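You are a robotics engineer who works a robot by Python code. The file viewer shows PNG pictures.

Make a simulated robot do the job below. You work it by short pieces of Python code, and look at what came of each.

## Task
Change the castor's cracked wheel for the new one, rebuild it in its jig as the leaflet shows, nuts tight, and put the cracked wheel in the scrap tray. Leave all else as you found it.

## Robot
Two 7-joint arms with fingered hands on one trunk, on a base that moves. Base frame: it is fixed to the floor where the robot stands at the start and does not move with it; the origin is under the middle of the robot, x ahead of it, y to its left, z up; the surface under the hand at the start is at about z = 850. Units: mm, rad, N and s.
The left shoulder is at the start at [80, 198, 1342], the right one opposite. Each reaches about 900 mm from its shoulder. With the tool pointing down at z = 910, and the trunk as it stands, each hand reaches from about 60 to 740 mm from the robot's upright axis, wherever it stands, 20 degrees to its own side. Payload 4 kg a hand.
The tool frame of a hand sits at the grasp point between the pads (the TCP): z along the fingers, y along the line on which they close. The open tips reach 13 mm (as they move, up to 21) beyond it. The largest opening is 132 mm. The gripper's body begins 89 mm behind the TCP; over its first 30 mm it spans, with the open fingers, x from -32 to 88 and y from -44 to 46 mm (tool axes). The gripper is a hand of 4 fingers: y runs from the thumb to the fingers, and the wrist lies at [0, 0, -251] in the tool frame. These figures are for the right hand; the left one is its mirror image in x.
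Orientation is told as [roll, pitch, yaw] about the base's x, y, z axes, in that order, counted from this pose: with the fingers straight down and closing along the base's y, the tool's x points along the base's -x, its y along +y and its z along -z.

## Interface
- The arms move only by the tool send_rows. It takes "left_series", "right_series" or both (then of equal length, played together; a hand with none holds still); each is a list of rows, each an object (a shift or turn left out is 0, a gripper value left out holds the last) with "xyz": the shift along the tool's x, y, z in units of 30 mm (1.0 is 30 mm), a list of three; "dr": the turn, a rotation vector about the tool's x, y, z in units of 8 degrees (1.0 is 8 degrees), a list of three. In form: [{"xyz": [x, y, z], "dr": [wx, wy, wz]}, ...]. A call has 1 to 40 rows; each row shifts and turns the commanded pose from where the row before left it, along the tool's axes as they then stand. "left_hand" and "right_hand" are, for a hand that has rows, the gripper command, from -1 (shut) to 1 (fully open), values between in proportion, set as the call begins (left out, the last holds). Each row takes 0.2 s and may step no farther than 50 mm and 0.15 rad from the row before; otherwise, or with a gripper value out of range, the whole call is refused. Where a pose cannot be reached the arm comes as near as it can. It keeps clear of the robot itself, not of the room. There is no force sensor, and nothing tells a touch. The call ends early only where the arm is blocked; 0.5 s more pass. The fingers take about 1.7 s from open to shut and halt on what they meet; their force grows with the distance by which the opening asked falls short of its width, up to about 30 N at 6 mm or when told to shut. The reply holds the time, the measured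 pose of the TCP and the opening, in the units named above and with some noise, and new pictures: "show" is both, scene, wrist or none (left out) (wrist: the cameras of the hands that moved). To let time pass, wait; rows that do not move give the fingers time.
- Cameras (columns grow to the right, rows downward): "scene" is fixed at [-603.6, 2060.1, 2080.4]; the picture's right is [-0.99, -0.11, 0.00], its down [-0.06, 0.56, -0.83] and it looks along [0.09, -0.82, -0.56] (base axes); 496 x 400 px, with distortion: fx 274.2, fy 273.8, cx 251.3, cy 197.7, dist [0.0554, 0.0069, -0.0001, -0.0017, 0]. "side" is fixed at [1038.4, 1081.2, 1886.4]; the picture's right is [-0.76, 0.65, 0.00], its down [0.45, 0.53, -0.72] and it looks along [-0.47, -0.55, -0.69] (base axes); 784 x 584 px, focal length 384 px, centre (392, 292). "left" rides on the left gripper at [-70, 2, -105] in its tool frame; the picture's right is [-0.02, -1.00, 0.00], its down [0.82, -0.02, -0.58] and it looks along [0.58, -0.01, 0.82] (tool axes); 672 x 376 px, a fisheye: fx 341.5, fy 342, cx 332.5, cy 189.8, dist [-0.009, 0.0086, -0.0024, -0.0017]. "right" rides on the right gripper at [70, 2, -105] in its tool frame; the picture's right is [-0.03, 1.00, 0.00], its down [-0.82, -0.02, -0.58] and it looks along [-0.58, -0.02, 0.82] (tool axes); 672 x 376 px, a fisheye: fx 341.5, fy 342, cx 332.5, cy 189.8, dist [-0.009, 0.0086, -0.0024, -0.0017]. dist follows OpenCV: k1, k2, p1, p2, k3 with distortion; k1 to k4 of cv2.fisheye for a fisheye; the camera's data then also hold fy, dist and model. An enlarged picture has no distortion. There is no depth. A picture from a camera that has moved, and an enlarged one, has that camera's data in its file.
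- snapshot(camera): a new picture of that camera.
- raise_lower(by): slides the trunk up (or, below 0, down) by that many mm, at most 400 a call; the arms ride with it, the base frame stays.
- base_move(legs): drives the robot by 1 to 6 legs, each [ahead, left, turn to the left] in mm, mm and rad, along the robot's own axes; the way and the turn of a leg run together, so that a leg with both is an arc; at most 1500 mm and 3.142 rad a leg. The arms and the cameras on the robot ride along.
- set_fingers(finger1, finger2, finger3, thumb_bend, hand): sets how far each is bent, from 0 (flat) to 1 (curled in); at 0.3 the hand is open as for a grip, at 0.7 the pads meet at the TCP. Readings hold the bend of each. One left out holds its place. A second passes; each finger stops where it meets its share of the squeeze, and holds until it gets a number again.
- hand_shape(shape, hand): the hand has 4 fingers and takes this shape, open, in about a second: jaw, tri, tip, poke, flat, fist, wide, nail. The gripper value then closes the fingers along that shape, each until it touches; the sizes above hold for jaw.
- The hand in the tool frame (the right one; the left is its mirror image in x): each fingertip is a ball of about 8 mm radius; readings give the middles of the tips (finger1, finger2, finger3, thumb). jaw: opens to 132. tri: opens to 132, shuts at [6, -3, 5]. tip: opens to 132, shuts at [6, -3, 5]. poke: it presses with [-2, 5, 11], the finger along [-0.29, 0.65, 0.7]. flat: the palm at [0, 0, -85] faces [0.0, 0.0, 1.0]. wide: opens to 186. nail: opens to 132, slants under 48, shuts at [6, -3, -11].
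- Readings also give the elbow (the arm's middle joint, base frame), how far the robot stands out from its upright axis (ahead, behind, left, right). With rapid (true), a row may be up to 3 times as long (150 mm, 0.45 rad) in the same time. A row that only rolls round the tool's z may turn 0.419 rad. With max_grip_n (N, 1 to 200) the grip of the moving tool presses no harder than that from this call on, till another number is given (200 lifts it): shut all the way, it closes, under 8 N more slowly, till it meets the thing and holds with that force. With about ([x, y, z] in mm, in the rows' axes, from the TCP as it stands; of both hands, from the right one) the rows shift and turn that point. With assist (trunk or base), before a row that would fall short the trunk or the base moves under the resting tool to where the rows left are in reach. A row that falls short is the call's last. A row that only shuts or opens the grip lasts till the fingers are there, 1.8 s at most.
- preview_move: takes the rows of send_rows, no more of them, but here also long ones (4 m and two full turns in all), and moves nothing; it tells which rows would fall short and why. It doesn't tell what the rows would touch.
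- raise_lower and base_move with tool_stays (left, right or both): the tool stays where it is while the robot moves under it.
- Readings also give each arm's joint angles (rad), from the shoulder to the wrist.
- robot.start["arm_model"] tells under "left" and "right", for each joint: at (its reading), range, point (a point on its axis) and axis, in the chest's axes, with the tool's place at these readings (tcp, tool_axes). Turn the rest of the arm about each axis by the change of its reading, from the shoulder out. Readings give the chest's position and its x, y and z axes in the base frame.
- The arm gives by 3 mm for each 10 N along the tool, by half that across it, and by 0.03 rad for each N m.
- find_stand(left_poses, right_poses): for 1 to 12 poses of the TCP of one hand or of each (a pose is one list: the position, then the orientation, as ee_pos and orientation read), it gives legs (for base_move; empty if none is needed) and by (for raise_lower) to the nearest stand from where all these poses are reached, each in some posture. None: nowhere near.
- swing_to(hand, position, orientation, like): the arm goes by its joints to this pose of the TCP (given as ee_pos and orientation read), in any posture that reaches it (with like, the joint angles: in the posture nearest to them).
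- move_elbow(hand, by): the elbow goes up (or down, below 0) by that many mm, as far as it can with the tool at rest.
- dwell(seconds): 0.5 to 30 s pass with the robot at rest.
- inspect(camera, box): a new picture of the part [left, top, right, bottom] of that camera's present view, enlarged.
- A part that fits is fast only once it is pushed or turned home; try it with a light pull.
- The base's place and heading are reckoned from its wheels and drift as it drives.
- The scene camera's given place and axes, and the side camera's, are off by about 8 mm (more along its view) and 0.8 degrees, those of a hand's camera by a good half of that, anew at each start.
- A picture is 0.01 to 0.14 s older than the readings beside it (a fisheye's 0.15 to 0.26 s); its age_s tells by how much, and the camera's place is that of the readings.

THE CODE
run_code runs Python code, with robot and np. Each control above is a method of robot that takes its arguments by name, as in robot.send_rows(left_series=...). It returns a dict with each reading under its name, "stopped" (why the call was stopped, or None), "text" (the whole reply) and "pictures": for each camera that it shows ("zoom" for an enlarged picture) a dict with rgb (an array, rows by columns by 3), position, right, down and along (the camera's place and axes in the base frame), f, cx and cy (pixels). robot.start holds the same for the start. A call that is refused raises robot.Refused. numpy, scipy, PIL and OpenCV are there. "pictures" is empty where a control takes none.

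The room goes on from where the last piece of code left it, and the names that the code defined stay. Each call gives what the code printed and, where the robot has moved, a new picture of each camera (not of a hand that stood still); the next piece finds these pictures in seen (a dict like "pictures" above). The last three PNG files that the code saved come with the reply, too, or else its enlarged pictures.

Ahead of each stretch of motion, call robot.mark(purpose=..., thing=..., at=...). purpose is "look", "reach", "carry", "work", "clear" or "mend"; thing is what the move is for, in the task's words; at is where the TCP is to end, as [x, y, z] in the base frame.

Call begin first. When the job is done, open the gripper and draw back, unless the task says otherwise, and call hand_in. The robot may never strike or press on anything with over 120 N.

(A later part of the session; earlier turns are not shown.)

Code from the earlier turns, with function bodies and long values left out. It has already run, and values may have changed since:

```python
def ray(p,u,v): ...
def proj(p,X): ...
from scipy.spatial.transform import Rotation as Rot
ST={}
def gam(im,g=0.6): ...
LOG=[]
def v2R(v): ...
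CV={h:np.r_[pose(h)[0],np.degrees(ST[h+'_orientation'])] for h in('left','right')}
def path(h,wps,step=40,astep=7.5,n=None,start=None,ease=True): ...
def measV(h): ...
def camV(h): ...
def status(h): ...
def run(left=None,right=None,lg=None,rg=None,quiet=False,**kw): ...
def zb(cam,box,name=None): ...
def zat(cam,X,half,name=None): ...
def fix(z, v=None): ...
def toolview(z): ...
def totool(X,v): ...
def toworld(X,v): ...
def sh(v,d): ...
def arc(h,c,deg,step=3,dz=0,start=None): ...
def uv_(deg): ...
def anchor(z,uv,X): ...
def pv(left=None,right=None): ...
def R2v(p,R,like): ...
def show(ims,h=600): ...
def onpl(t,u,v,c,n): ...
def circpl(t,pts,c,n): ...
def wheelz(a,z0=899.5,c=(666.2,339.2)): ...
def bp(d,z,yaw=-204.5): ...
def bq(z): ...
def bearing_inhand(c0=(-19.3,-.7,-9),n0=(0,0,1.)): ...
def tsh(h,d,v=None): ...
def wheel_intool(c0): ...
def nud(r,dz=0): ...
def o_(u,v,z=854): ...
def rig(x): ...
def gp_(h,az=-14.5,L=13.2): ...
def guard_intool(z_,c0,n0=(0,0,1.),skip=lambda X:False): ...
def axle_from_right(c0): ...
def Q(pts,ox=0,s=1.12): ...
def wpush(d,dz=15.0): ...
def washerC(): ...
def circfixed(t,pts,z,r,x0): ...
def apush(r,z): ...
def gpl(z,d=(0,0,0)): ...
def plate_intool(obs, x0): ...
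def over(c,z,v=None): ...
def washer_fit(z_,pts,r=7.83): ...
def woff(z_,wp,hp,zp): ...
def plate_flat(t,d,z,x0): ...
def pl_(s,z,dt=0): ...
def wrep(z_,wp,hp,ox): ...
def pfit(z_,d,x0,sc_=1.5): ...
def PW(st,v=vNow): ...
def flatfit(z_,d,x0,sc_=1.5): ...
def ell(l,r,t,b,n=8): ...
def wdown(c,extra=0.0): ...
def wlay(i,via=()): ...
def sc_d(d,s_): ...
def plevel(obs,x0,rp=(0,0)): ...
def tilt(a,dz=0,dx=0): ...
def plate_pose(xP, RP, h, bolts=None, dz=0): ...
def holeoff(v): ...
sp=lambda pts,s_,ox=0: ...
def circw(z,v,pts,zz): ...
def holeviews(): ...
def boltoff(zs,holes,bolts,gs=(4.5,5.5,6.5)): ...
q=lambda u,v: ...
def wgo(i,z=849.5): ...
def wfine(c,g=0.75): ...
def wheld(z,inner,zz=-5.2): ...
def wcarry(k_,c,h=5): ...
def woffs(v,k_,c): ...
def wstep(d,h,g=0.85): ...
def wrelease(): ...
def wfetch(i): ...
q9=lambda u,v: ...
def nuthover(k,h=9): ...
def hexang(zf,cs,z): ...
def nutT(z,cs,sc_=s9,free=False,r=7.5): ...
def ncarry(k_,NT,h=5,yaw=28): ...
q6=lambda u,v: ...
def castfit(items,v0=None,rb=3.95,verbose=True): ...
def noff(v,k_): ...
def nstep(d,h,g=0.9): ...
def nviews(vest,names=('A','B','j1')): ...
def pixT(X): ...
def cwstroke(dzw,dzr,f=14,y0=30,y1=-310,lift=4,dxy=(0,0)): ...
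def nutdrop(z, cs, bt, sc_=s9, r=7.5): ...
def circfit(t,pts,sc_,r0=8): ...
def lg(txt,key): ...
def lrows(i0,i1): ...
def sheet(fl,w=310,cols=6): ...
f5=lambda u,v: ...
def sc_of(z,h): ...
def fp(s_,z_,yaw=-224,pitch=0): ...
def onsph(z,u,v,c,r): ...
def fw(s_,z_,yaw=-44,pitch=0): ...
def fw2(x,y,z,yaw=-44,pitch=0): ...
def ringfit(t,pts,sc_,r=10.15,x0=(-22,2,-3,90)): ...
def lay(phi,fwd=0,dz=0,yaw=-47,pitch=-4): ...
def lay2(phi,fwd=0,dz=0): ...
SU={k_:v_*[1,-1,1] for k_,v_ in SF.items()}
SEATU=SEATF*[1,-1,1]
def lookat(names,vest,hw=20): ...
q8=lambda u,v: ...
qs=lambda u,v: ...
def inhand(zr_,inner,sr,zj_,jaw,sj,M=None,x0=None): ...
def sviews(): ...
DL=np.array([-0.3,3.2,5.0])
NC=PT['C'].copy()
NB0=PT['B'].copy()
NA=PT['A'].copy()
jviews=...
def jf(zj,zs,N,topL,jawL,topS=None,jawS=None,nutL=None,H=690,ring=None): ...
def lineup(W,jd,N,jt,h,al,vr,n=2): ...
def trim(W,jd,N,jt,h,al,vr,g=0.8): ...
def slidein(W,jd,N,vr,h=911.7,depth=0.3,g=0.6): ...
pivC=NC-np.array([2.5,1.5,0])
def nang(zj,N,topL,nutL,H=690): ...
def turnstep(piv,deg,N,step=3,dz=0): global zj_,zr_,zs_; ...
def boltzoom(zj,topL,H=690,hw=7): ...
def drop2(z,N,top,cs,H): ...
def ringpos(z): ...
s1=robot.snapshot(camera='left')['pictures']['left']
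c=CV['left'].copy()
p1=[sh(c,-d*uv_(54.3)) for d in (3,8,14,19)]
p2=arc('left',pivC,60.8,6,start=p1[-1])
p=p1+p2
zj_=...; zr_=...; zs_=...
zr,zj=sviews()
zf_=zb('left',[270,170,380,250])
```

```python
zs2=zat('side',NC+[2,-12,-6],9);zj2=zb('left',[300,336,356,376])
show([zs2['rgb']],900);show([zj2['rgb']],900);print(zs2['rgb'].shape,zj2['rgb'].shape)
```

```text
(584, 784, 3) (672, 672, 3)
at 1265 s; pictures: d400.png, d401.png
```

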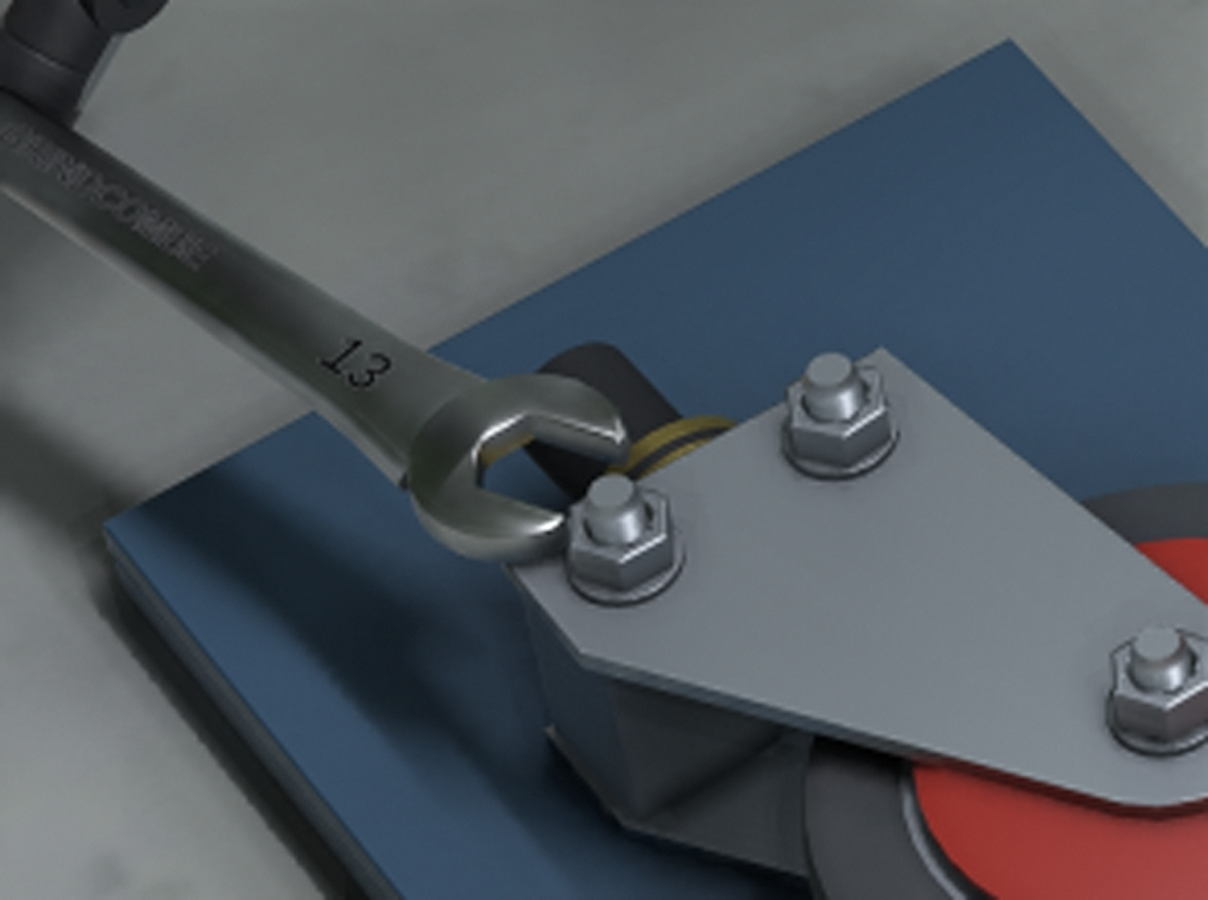

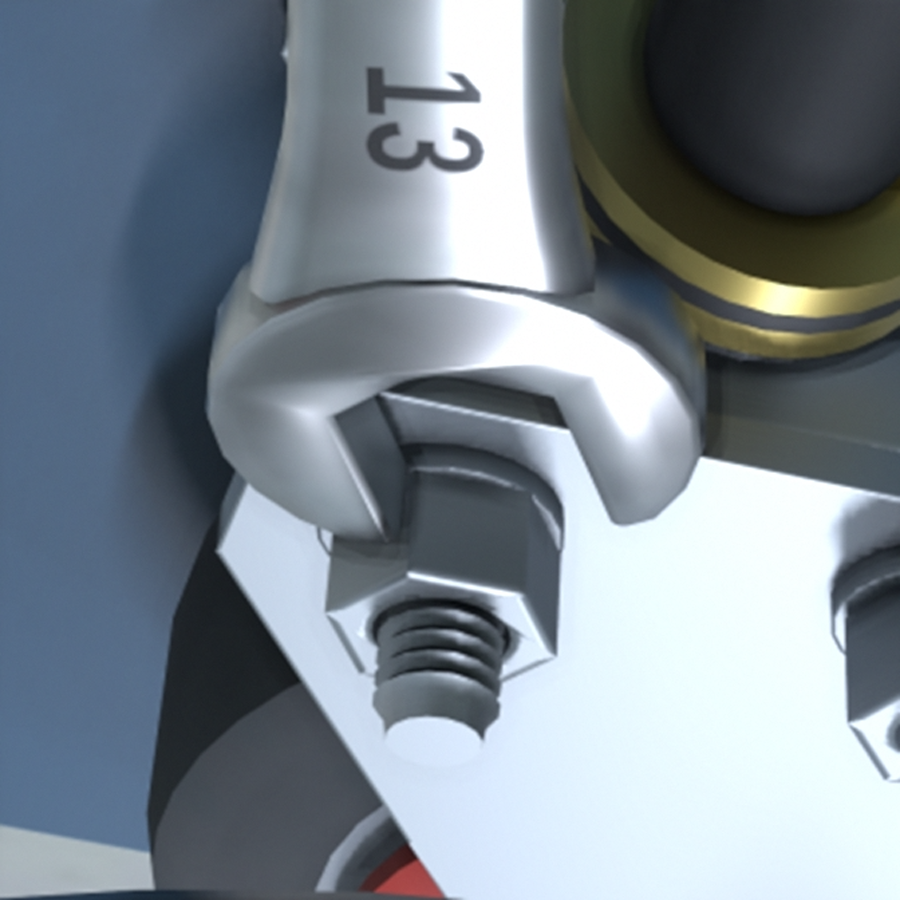

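```python
o_=lambda u,v:(u+900,v)
for ring in (None,np.array([-18.5,-1.0,4.7])):
    W,jd_,vr=jf(zj2,zs2,NC,(434,742),{'tipA':(385,540),'tipB':(620,524),'cA':(331,418),'cB':(552,397)},o_(610,495),{'tipA':o_(565,516),'tipB':o_(622,432),'cA':o_(477,487),'cB':o_(527,416)},[(328,613),(408,575),(520,594),(556,655)],H=900,ring=ring)
# plain triangulation of jaw points
sl=900/672;ss=900/584
b=fix(zj2,vr);s=anchor(zs2,(610/ss,495/ss),NC)
for k_,a,c in [('tipA',(385,540),(565,516)),('tipB',(620,524),(622,432)),('cA',(331,418),(477,487)),('cB',(552,397),(527,416))]:
    d1=ray(b,a[0]/sl,a[1]/sl);d2=ray(s,c[0]/ss,c[1]/ss)
    t=np.linalg.lstsq(np.c_[d1,-d2],s['position']-b['position'],rcond=None)[0];P1=b['position']+t[0]*d1;P2_=s['position']+t[1]*d2
    print(k_,P1.round(1),(P2_-P1).round(1),'al',((P1-NC)@uv_(117)).round(1),'lat',((P1-NC)@uv_(207)).round(1))
```

```text
anchor side [-0.5 -0.3  0.4]
hand d [3.2 0.8 4.5] spanner rpy [ -1.1   0.1 101.5] res 4.6
seat [709.7 249.9 909.6] jd 116.1 along -18.6 lat 5.8
nut (np.float64(914.03), np.float64(59.3), np.float64(2.5))
  anchor side [-0.5 -0.3  0.4]
hand d [3.2 0.8 4.4] spanner rpy [ -1.    0.1 101.8] res 4.4
seat [709.7 249.9 909.6] jd 116.4 along -18.5 lat 5.9
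nut (np.float64(914.04), np.float64(59.3), np.float64(2.5))
  anchor side [-0.5 -0.3  0.4]
tipA [711.9 262.1 912.6] [-1.2  0.   0.4] al -8.7 lat -1.4
tipB [698.7 254.8 913. ] [-1.5 -0.   0.6] al -9.1 lat 13.7
cA [717.7 249.7 912.6] [-0.7  0.   0.2] al -22.3 lat -0.9
cB [705.6 243.1 912.7] [-0.4  0.   0.2] al -22.6 lat 12.8
at 1265 s; pictures: none, as the robot has not moved
```

```python
p=trim(W,jd_,NC,118.3,912.0,-18.5,vr,0.85);print(np.round(p,1))
robot.mark(purpose='work',thing='spanner on nut C (line up)',at=[float(a) for a in p[-1][:3]])
run(left=p+[p[-1]]*2)
def jv2(N,off=(2,-12,-6)):
    zs=zat('side',N+np.array(off),9);zj=zb('left',[300,336,356,376]);show([zs['rgb']],900);show([zj['rgb']],900);print(ST['left_fingertips']);return zj,zs
zj2,zs2=jv2(NC)
```

```text
[[745.4 124.2 911.7   3.4  -2.  -78.2]
 [745.7 123.6 911.7   3.4  -2.  -78.2]]
1266.3 l cmd [745.7 123.6 911.7   3.4  -2.  -78.2] err [ 2.4  -0.13  4.28 -0.13  0.01  0.47] camerr [ 3.36  2.26  4.58 -0.24 -0.04  0.39] w 9.0 q [-0.138, -0.237, 1.557, 0.59, 0.874, -2.33, 1.222] chestz 1271.0
[[-18.1, 6.6, 4.5], [18.0, 2.5, 2.4], [18.1, -14.1, 6.7], [-17.8, -16.7, 6.1]]
at 1266 s; pictures: scene, left, side, d402.png, d403.png
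```

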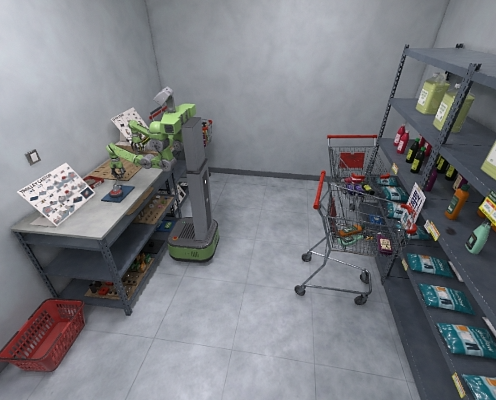

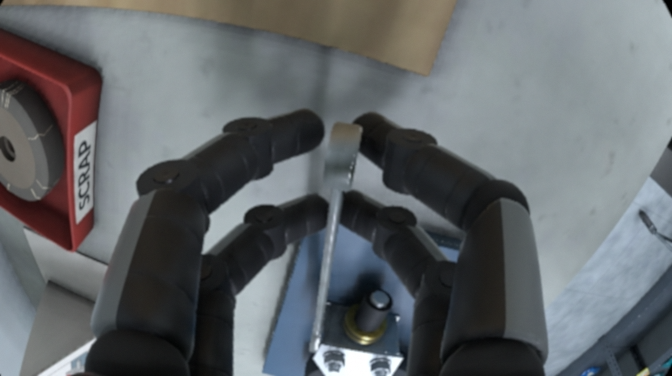

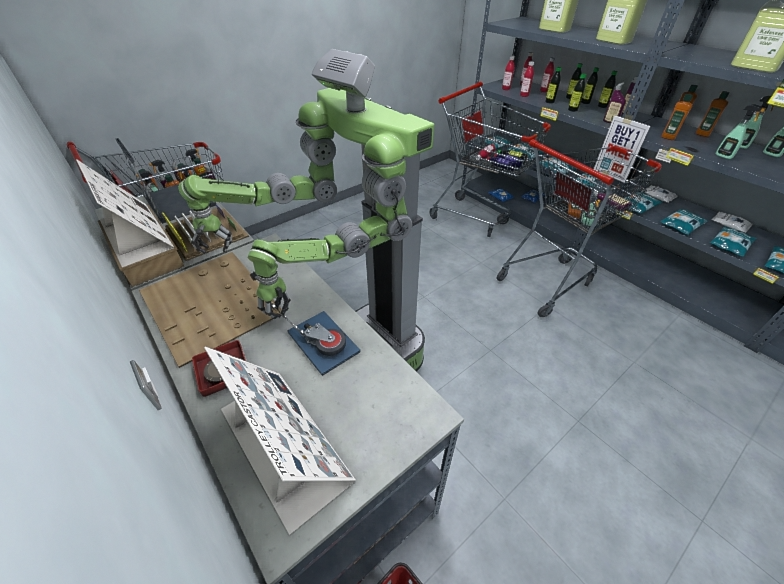

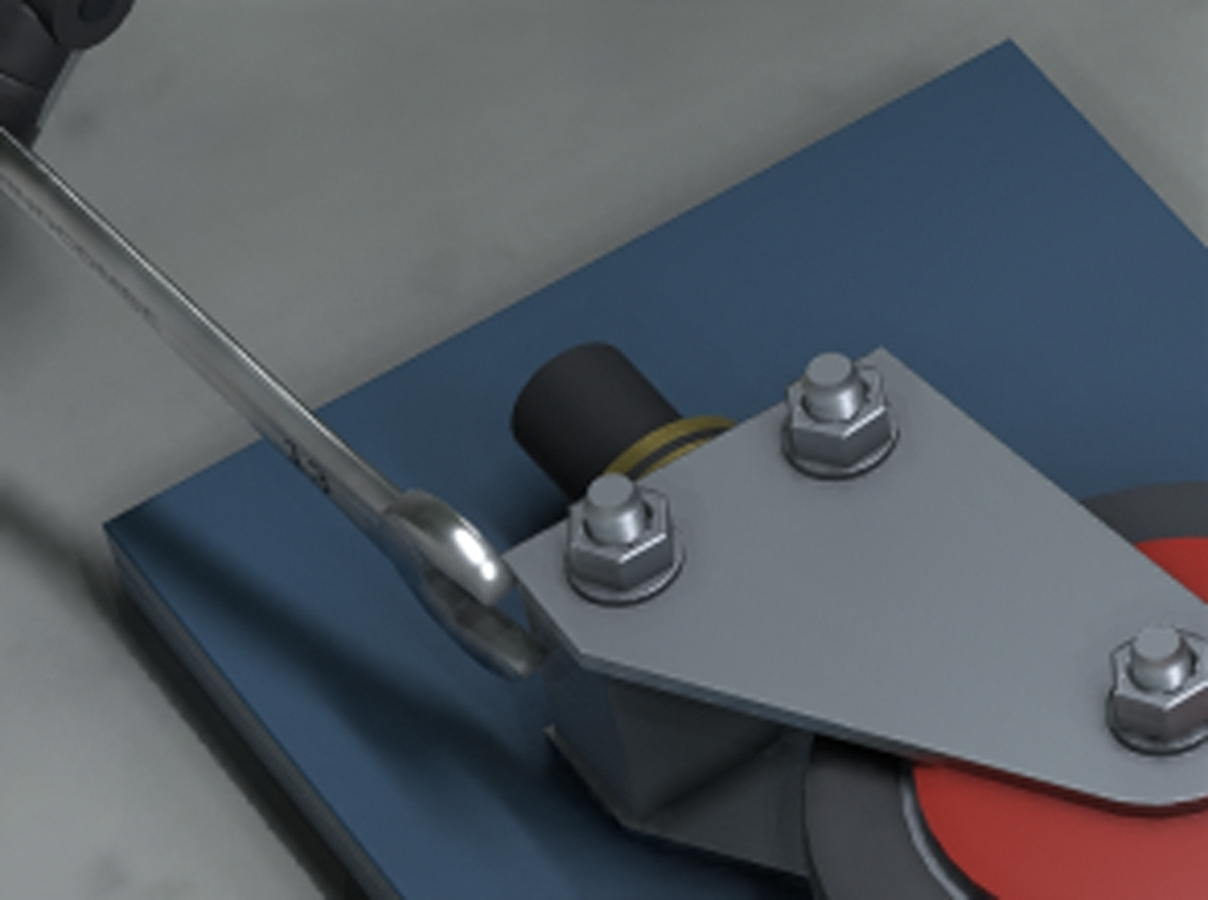

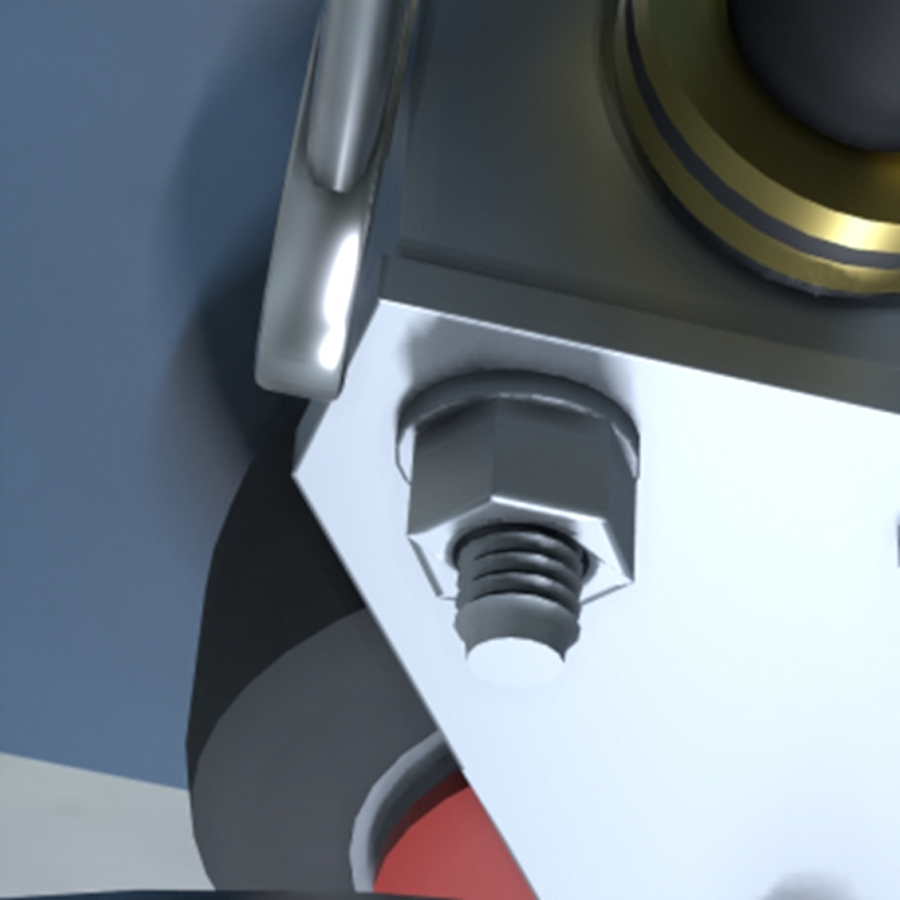

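```python
za=zb('left',[270,90,410,250]);zs=zat('side',np.array([735,180,905.]),45);show([gam(za['rgb'],0.7)],900);show([gam(zs['rgb'],0.7)],900);print(LOG[-1][:420])
```

```text
time_s: 1266.3
left_ee_pos: [748.1, 123.5, 916.0]
left_orientation: [0.057, -0.035, -1.356]
left_grip_width: 9.0
left_shape: fingers
left_bend: [0.71, 0.73, 0.67, 0.65]
left_fingertips: [[-18.1, 6.6, 4.5], [18.0, 2.5, 2.4], [18.1, -14.1, 6.7], [-17.8, -16.7, 6.1]]
left_joint angles: [-0.138, -0.237, 1.557, 0.59, 0.874, -2.33, 1.222]
left_elbow: [435.3, 173.4, 1102.1]
right_ee_pos: [770.9, -293.7, 964.3]
right_orienta
at 1266 s; pictures: d404.png, d405.png
```

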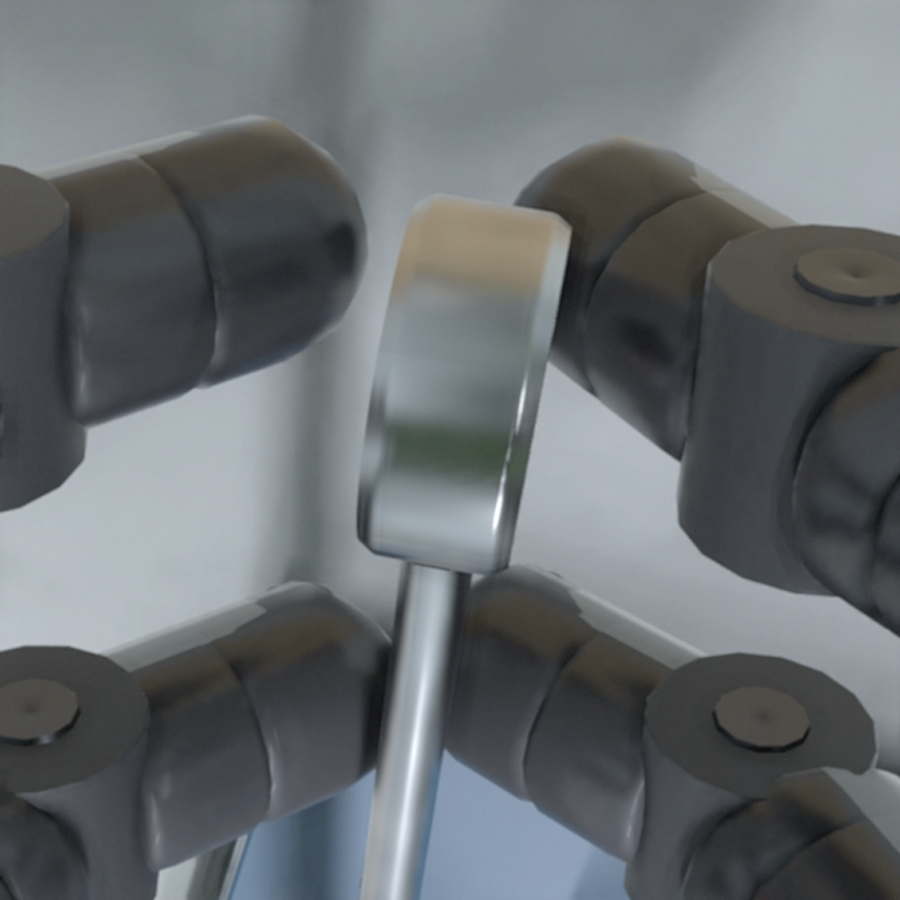

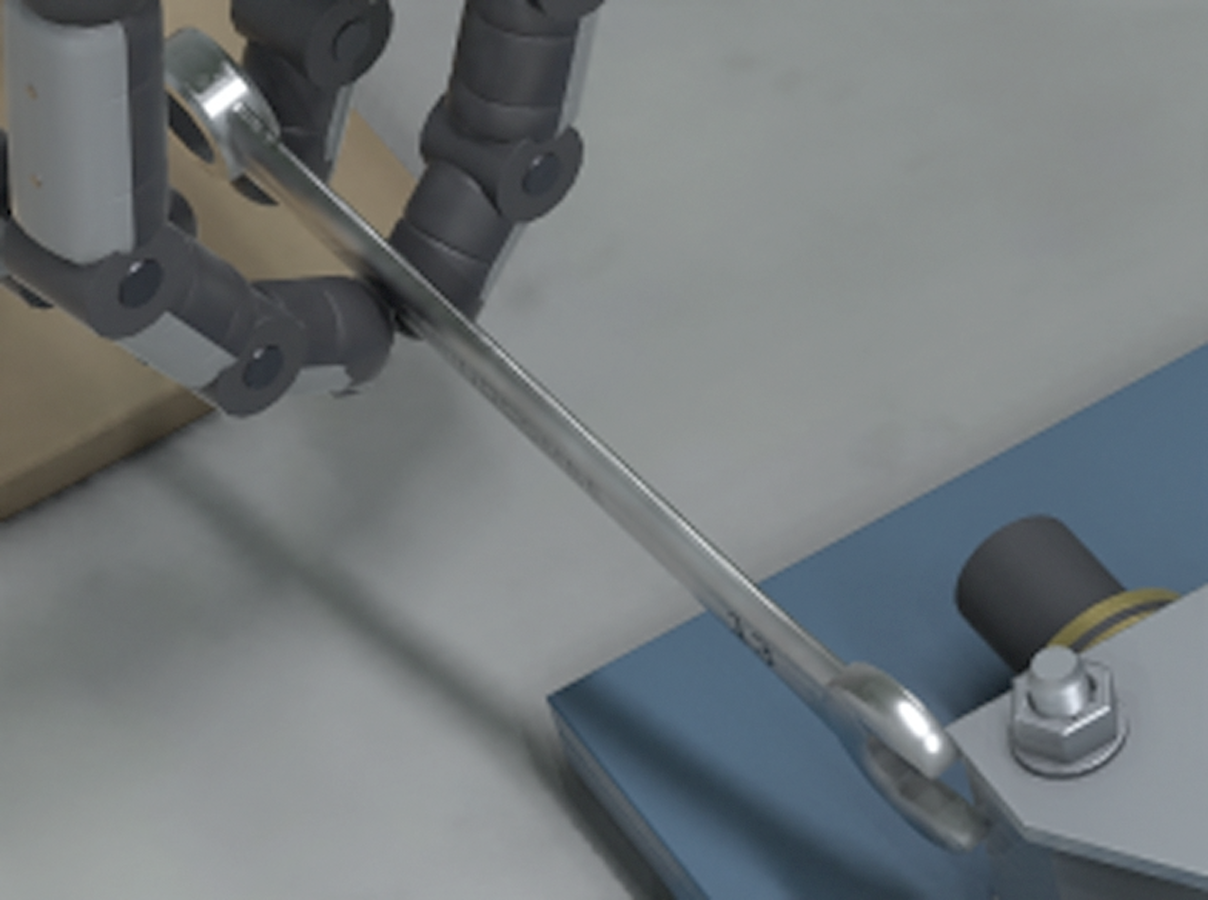

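```python
vr=np.r_[CV['left'][:3]+DL,(measV('left')[3:]+camV('left')[3:])/2]
sl=900/672;ss=900/584
b=fix(zj2,vr);d=ray(b,516/sl,661/sl);o=NC-b['position'];vr[:3]+=o-d*(o@d);print('hand d',(vr-CV['left']).round(1))
def tri2(b,a,s,c):
    d1=ray(b,*a);d2=ray(s,*c);t=np.linalg.lstsq(np.c_[d1,-d2],s['position']-b['position'],rcond=None)[0];P1=b['position']+t[0]*d1;P2_=s['position']+t[1]*d2;return (P1+P2_)/2,np.linalg.norm(P1-P2_)
s=anchor(zs,(1056/ss,664/ss),NC)
P,e=tri2(fix(zj2,vr),(298/sl,390/sl),s,(938/ss,776/ss));print('upper tip',P.round(1),e.round(1),totool(P,vr).round(1))
P,e=tri2(fix(zj2,vr),(343/sl,188/sl),s,(842/ss,668/ss));print('neck top',P.round(1),e.round(1),totool(P,vr).round(1))
P,e=tri2(fix(za,vr),(435/sl,562/sl),s,(268/ss,135/ss));print('ring neck top',P.round(1),e.round(1),totool(P,vr).round(1))
```

```text
hand d [ 2.   3.3  4.1 -0.2 -0.   0.4]
  anchor side [-0.1 -0.2  0.2]
upper tip [723.8 265.2 908.2] 2.5 [140.4   5.9   3. ]
neck top [725.1 241.4 909.4] 0.4 [116.8   2.1   2.3]
ring neck top [742.  120.1 929.7] 1.1 [ -5.9  -6.3 -14.1]
at 1266 s; pictures: none, as the robot has not moved
```

```python
sr=robot.snapshot(camera='right')['pictures']['right'];show([sr['rgb']],600)
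zs3=zat('side',np.array([738,140,918.]),9);zf_=zb('left',[305,175,365,235]);show([gam(zs3['rgb'],0.6),gam(zf_['rgb'],0.6)],760)
try: print(proj(sr,[745,125,920]))
except Exception as e: print(e)
```

```text
[70853.152 79035.174]
at 1266 s; pictures: d406.png, d407.png
```

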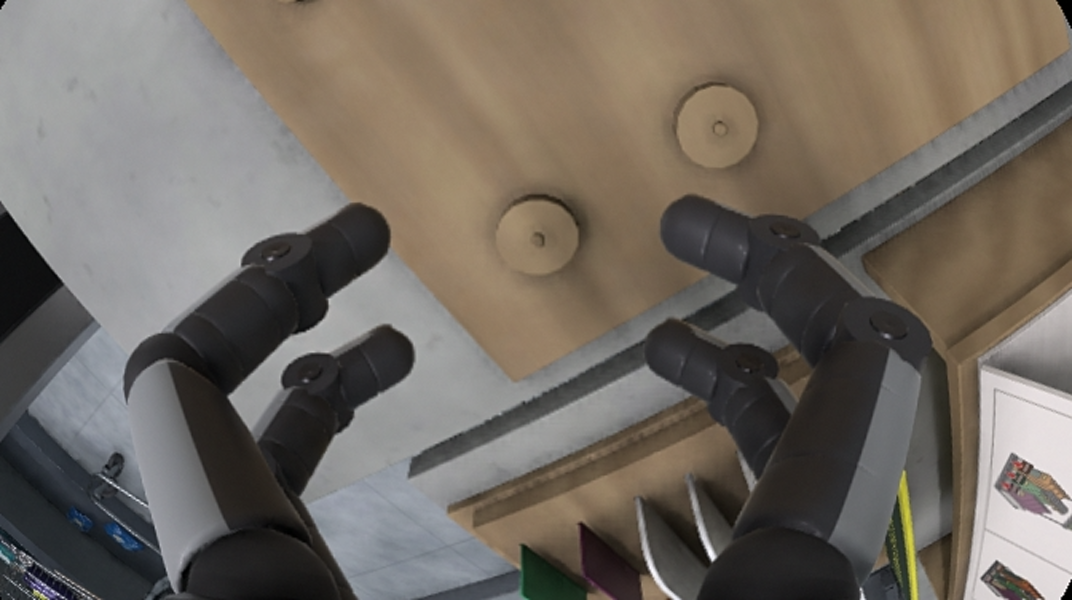

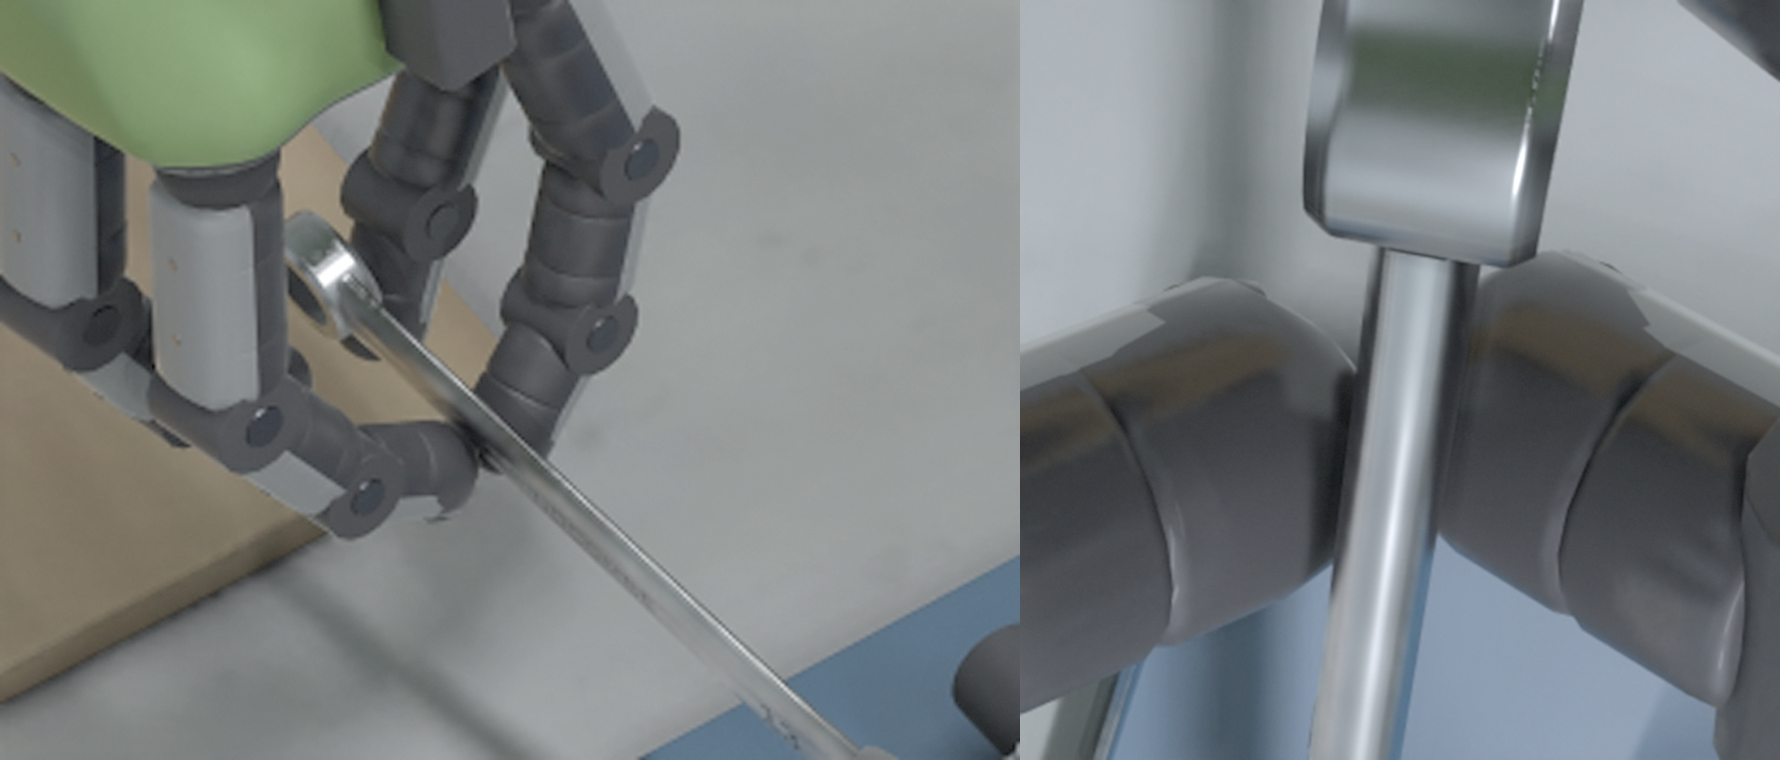

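```python
t_=toolview(za);sl=900/672
d1=ray(t_,495/sl,203/sl);d2=ray(t_,437/sl,562/sl);dm=(d1+d2)/np.linalg.norm(d1+d2);ha=np.arccos(d1@d2)/2
for Rr in (10.15,10.6): print('ring centre',(t_['position']+dm*Rr/np.sin(ha)).round(1))
# stem end
zst=zb('left',[345,280,405,340]);show([gam(zst['rgb'],0.7)],700)
zs4=zat('side',np.array([690,230,890.]),9);show([gam(zs4['rgb'],0.7)],900)
```

```text
ring centre [-20.1  -7.  -16.4]
ring centre [-17.8  -7.2 -12.3]
at 1266 s; pictures: d408.png, d409.png
```

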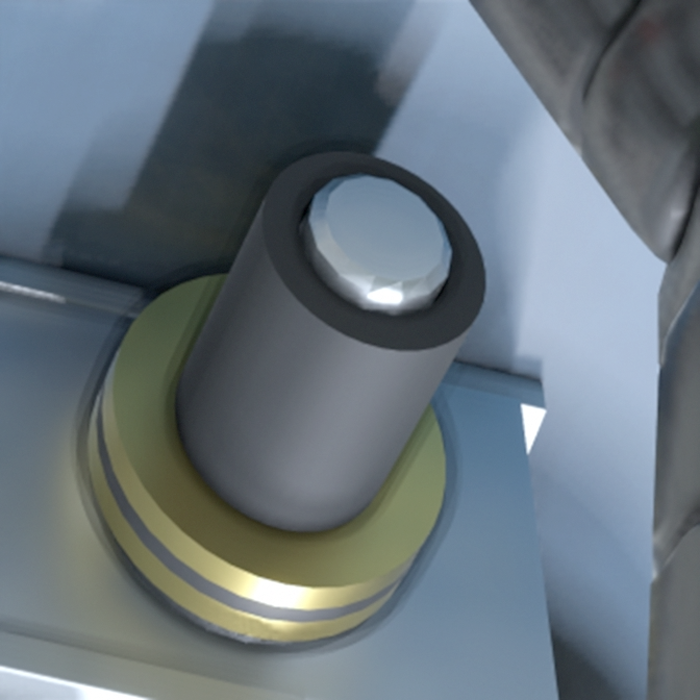

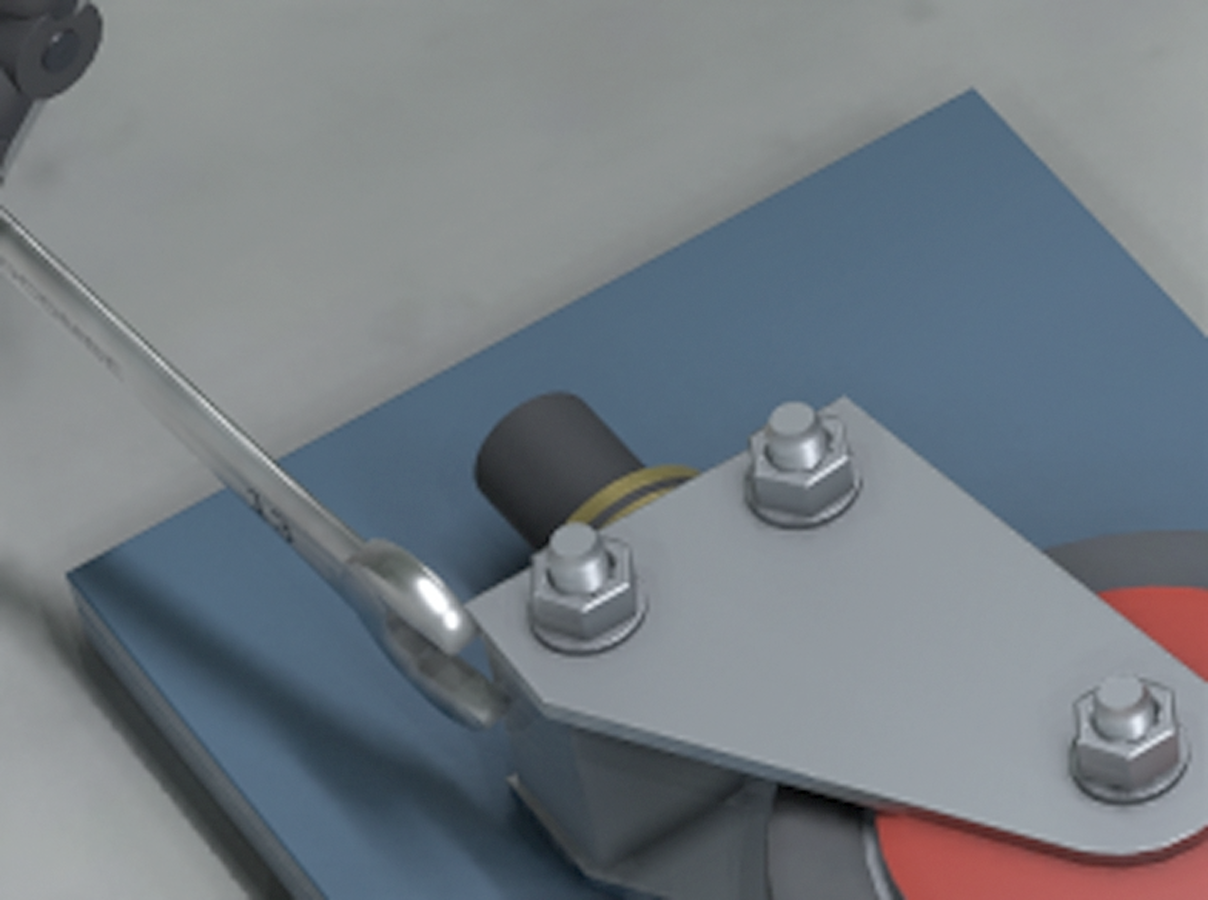

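```python
ss=900/584
s=anchor(zs4,(573/ss,545/ss),NC)
P,e=tri2(fix(zst,vr),(375/(700/672),250/(700/672)),s,(520/ss,437/ss));print('stem end',P.round(1),e.round(1))
a_=np.array([122.7,8.4,18.5]);a_/=np.linalg.norm(a_);n_=np.array([0,1.,0]);n_-=a_*(n_@a_);n_/=np.linalg.norm(n_)
RTe=np.c_[a_,np.cross(n_,a_),n_];Pp=np.array([18,-4.6,-5.]);DE=np.array([2,3.3,4.1])
def epose(s,like):   # s: pinch xyz, spanner roll, pitch, heading
    R=Rot.from_euler('xyz',s[3:6],degrees=True).as_matrix()@RTe.T
    return R2v(np.array(s[:3])-R@Pp-DE,R,like)
def enow():
    v=CV['left'];return np.r_[toworld(Pp,v)+DE,Rot.from_matrix(v2R(v)@RTe).as_euler('xyz',degrees=True)]
def epath(wps,**kw):
    out=[];like=CV['left']
    for s in path('left',wps,start=enow(),**kw):
        like=epose(s,like);out.append(like)
    return out
e0=enow();print(e0.round(1))
def head(s): return s[:3]+Rot.from_euler('xyz',s[3:6],degrees=True).as_matrix()@np.array([114,1.5,0])
print('head',head(e0).round(1))
fin=np.array([622,166,883,55,1,90.]);print(epose(fin,CV['left']).round(1))
pv(left=path('left',[epose(np.array([735,87,900,70,9,95.]),CV['left']),epose(np.array([622,87,895,58,6,90.]),CV['left']),epose(fin,CV['left'])]))
```

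```text
anchor side [-0.6 -0.3  0.5]
stem end [690.9 220.3 888.5] 0.2
[739.2 143.7 919.9  85.8  10.3  97.4]
head [724.6 255.2 901. ]
[629.1 145.9 876.2  34.9   3.8 -81.9]
every row is in reach
at 1266 s; pictures: scene, side
```

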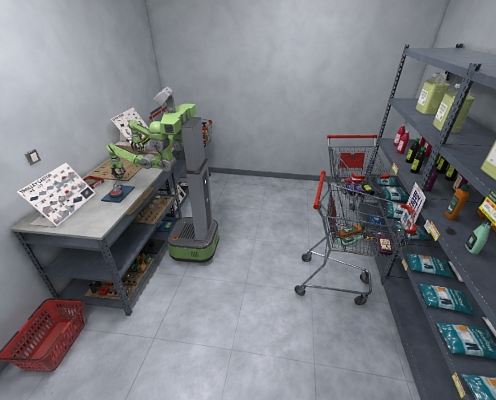

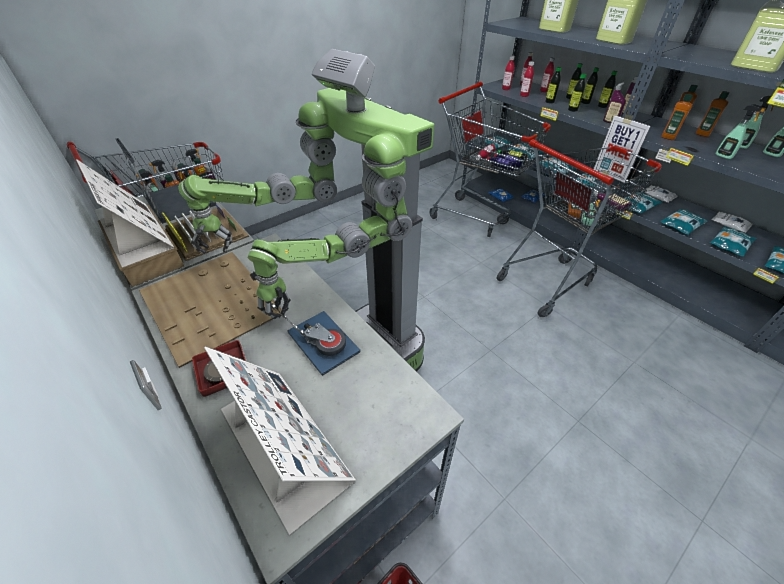

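```python
p=epath([[741,140,909,79,10.3,97.4],[744,112,905.5,66,10,97]],step=8,astep=4);print(len(p),p[-1].round(1))
robot.mark(purpose='mend',thing='spanner (rolled in the fingers)',at=[float(a) for a in p[-1][:3]])
run(left=p+[p[-1]]*2);print(ST['left_fingertips'])
zs=zat('side',np.array([735,160,895.]),9);za=zb('left',[270,90,410,376]);show([gam(zs['rgb'],0.7),gam(za['rgb'],0.7)],760)
```

```text
7 [752.4  92.6 899.7  22.9  -3.7 -76. ]
1268.6 l cmd [752.4  92.6 899.7  22.9  -3.7 -76. ] err [ 3.81  1.11  3.86  0.16 -0.    0.6 ] camerr [ 4.23  1.3   1.39  0.07 -0.02  0.59] w 9.0 q [-0.293, -0.496, 1.405, 1.075, 0.485, -1.962, 1.171] chestz 1267.8
[[-18.1, 6.6, 4.5], [18.0, 2.2, 1.7], [18.3, -10.6, 5.5], [-17.8, -16.7, 6.1]]
at 1269 s; pictures: scene, left, side, d410.png
```

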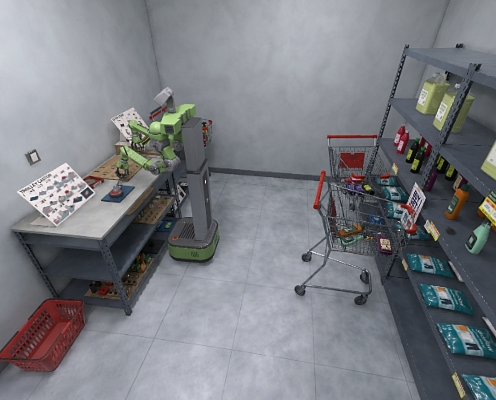

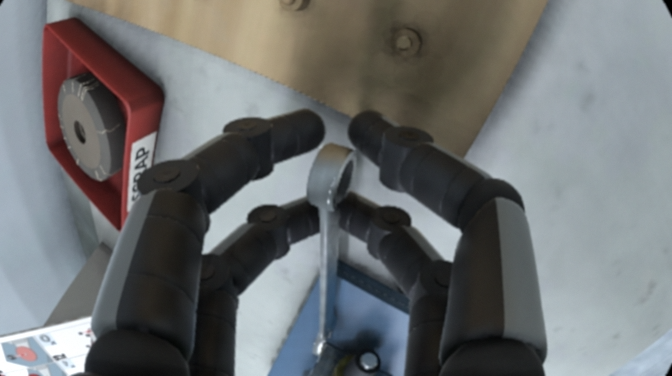

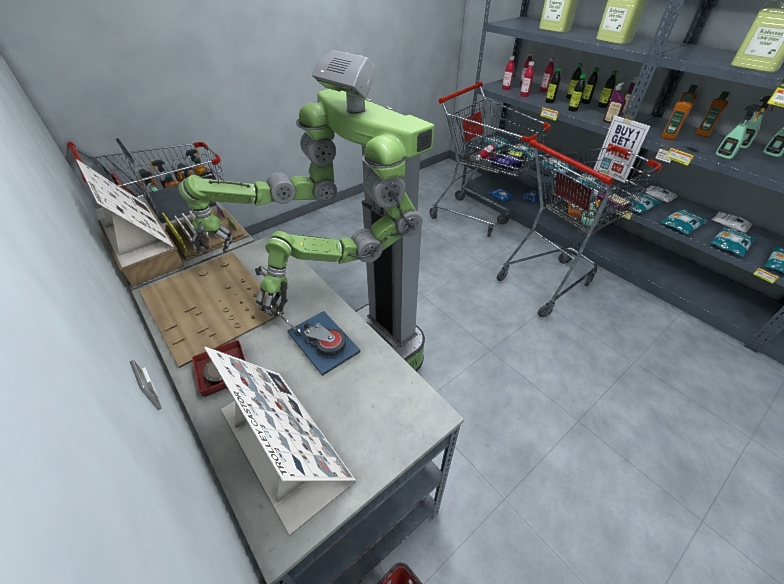

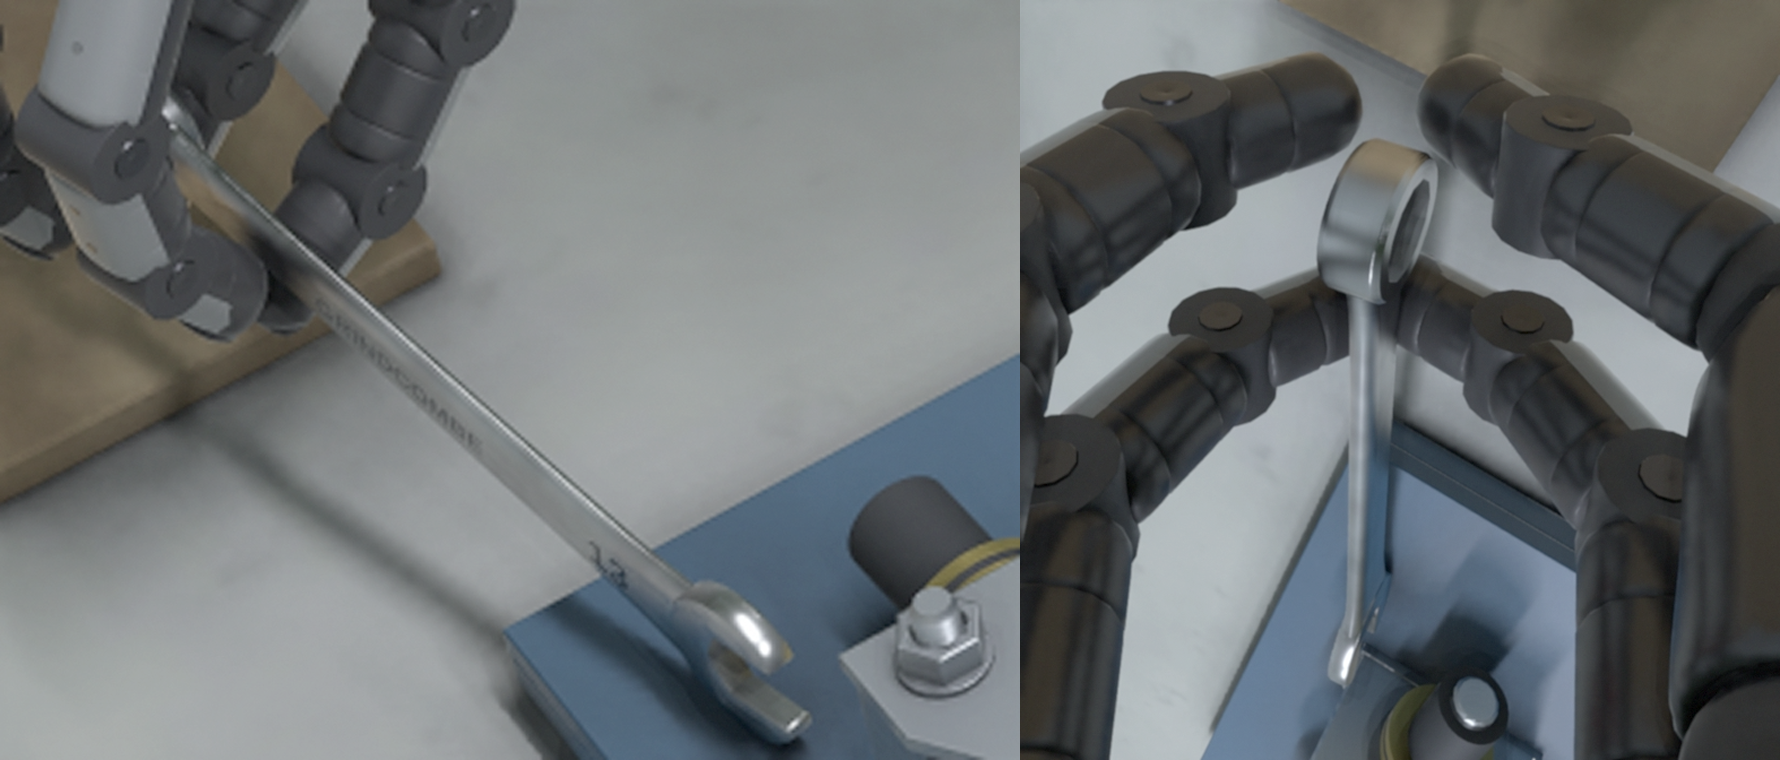

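```python
zr=zb('left',[295,135,370,215]);zj=zb('left',[295,316,395,376]);show([gam(zr['rgb'],0.7),gam(zj['rgb'],0.7)],900)
zs=zat('side',np.array([735,165,893.]),9);show([gam(zs['rgb'],0.7)],900)
```

```text
at 1269 s; pictures: d411.png, d412.png
```

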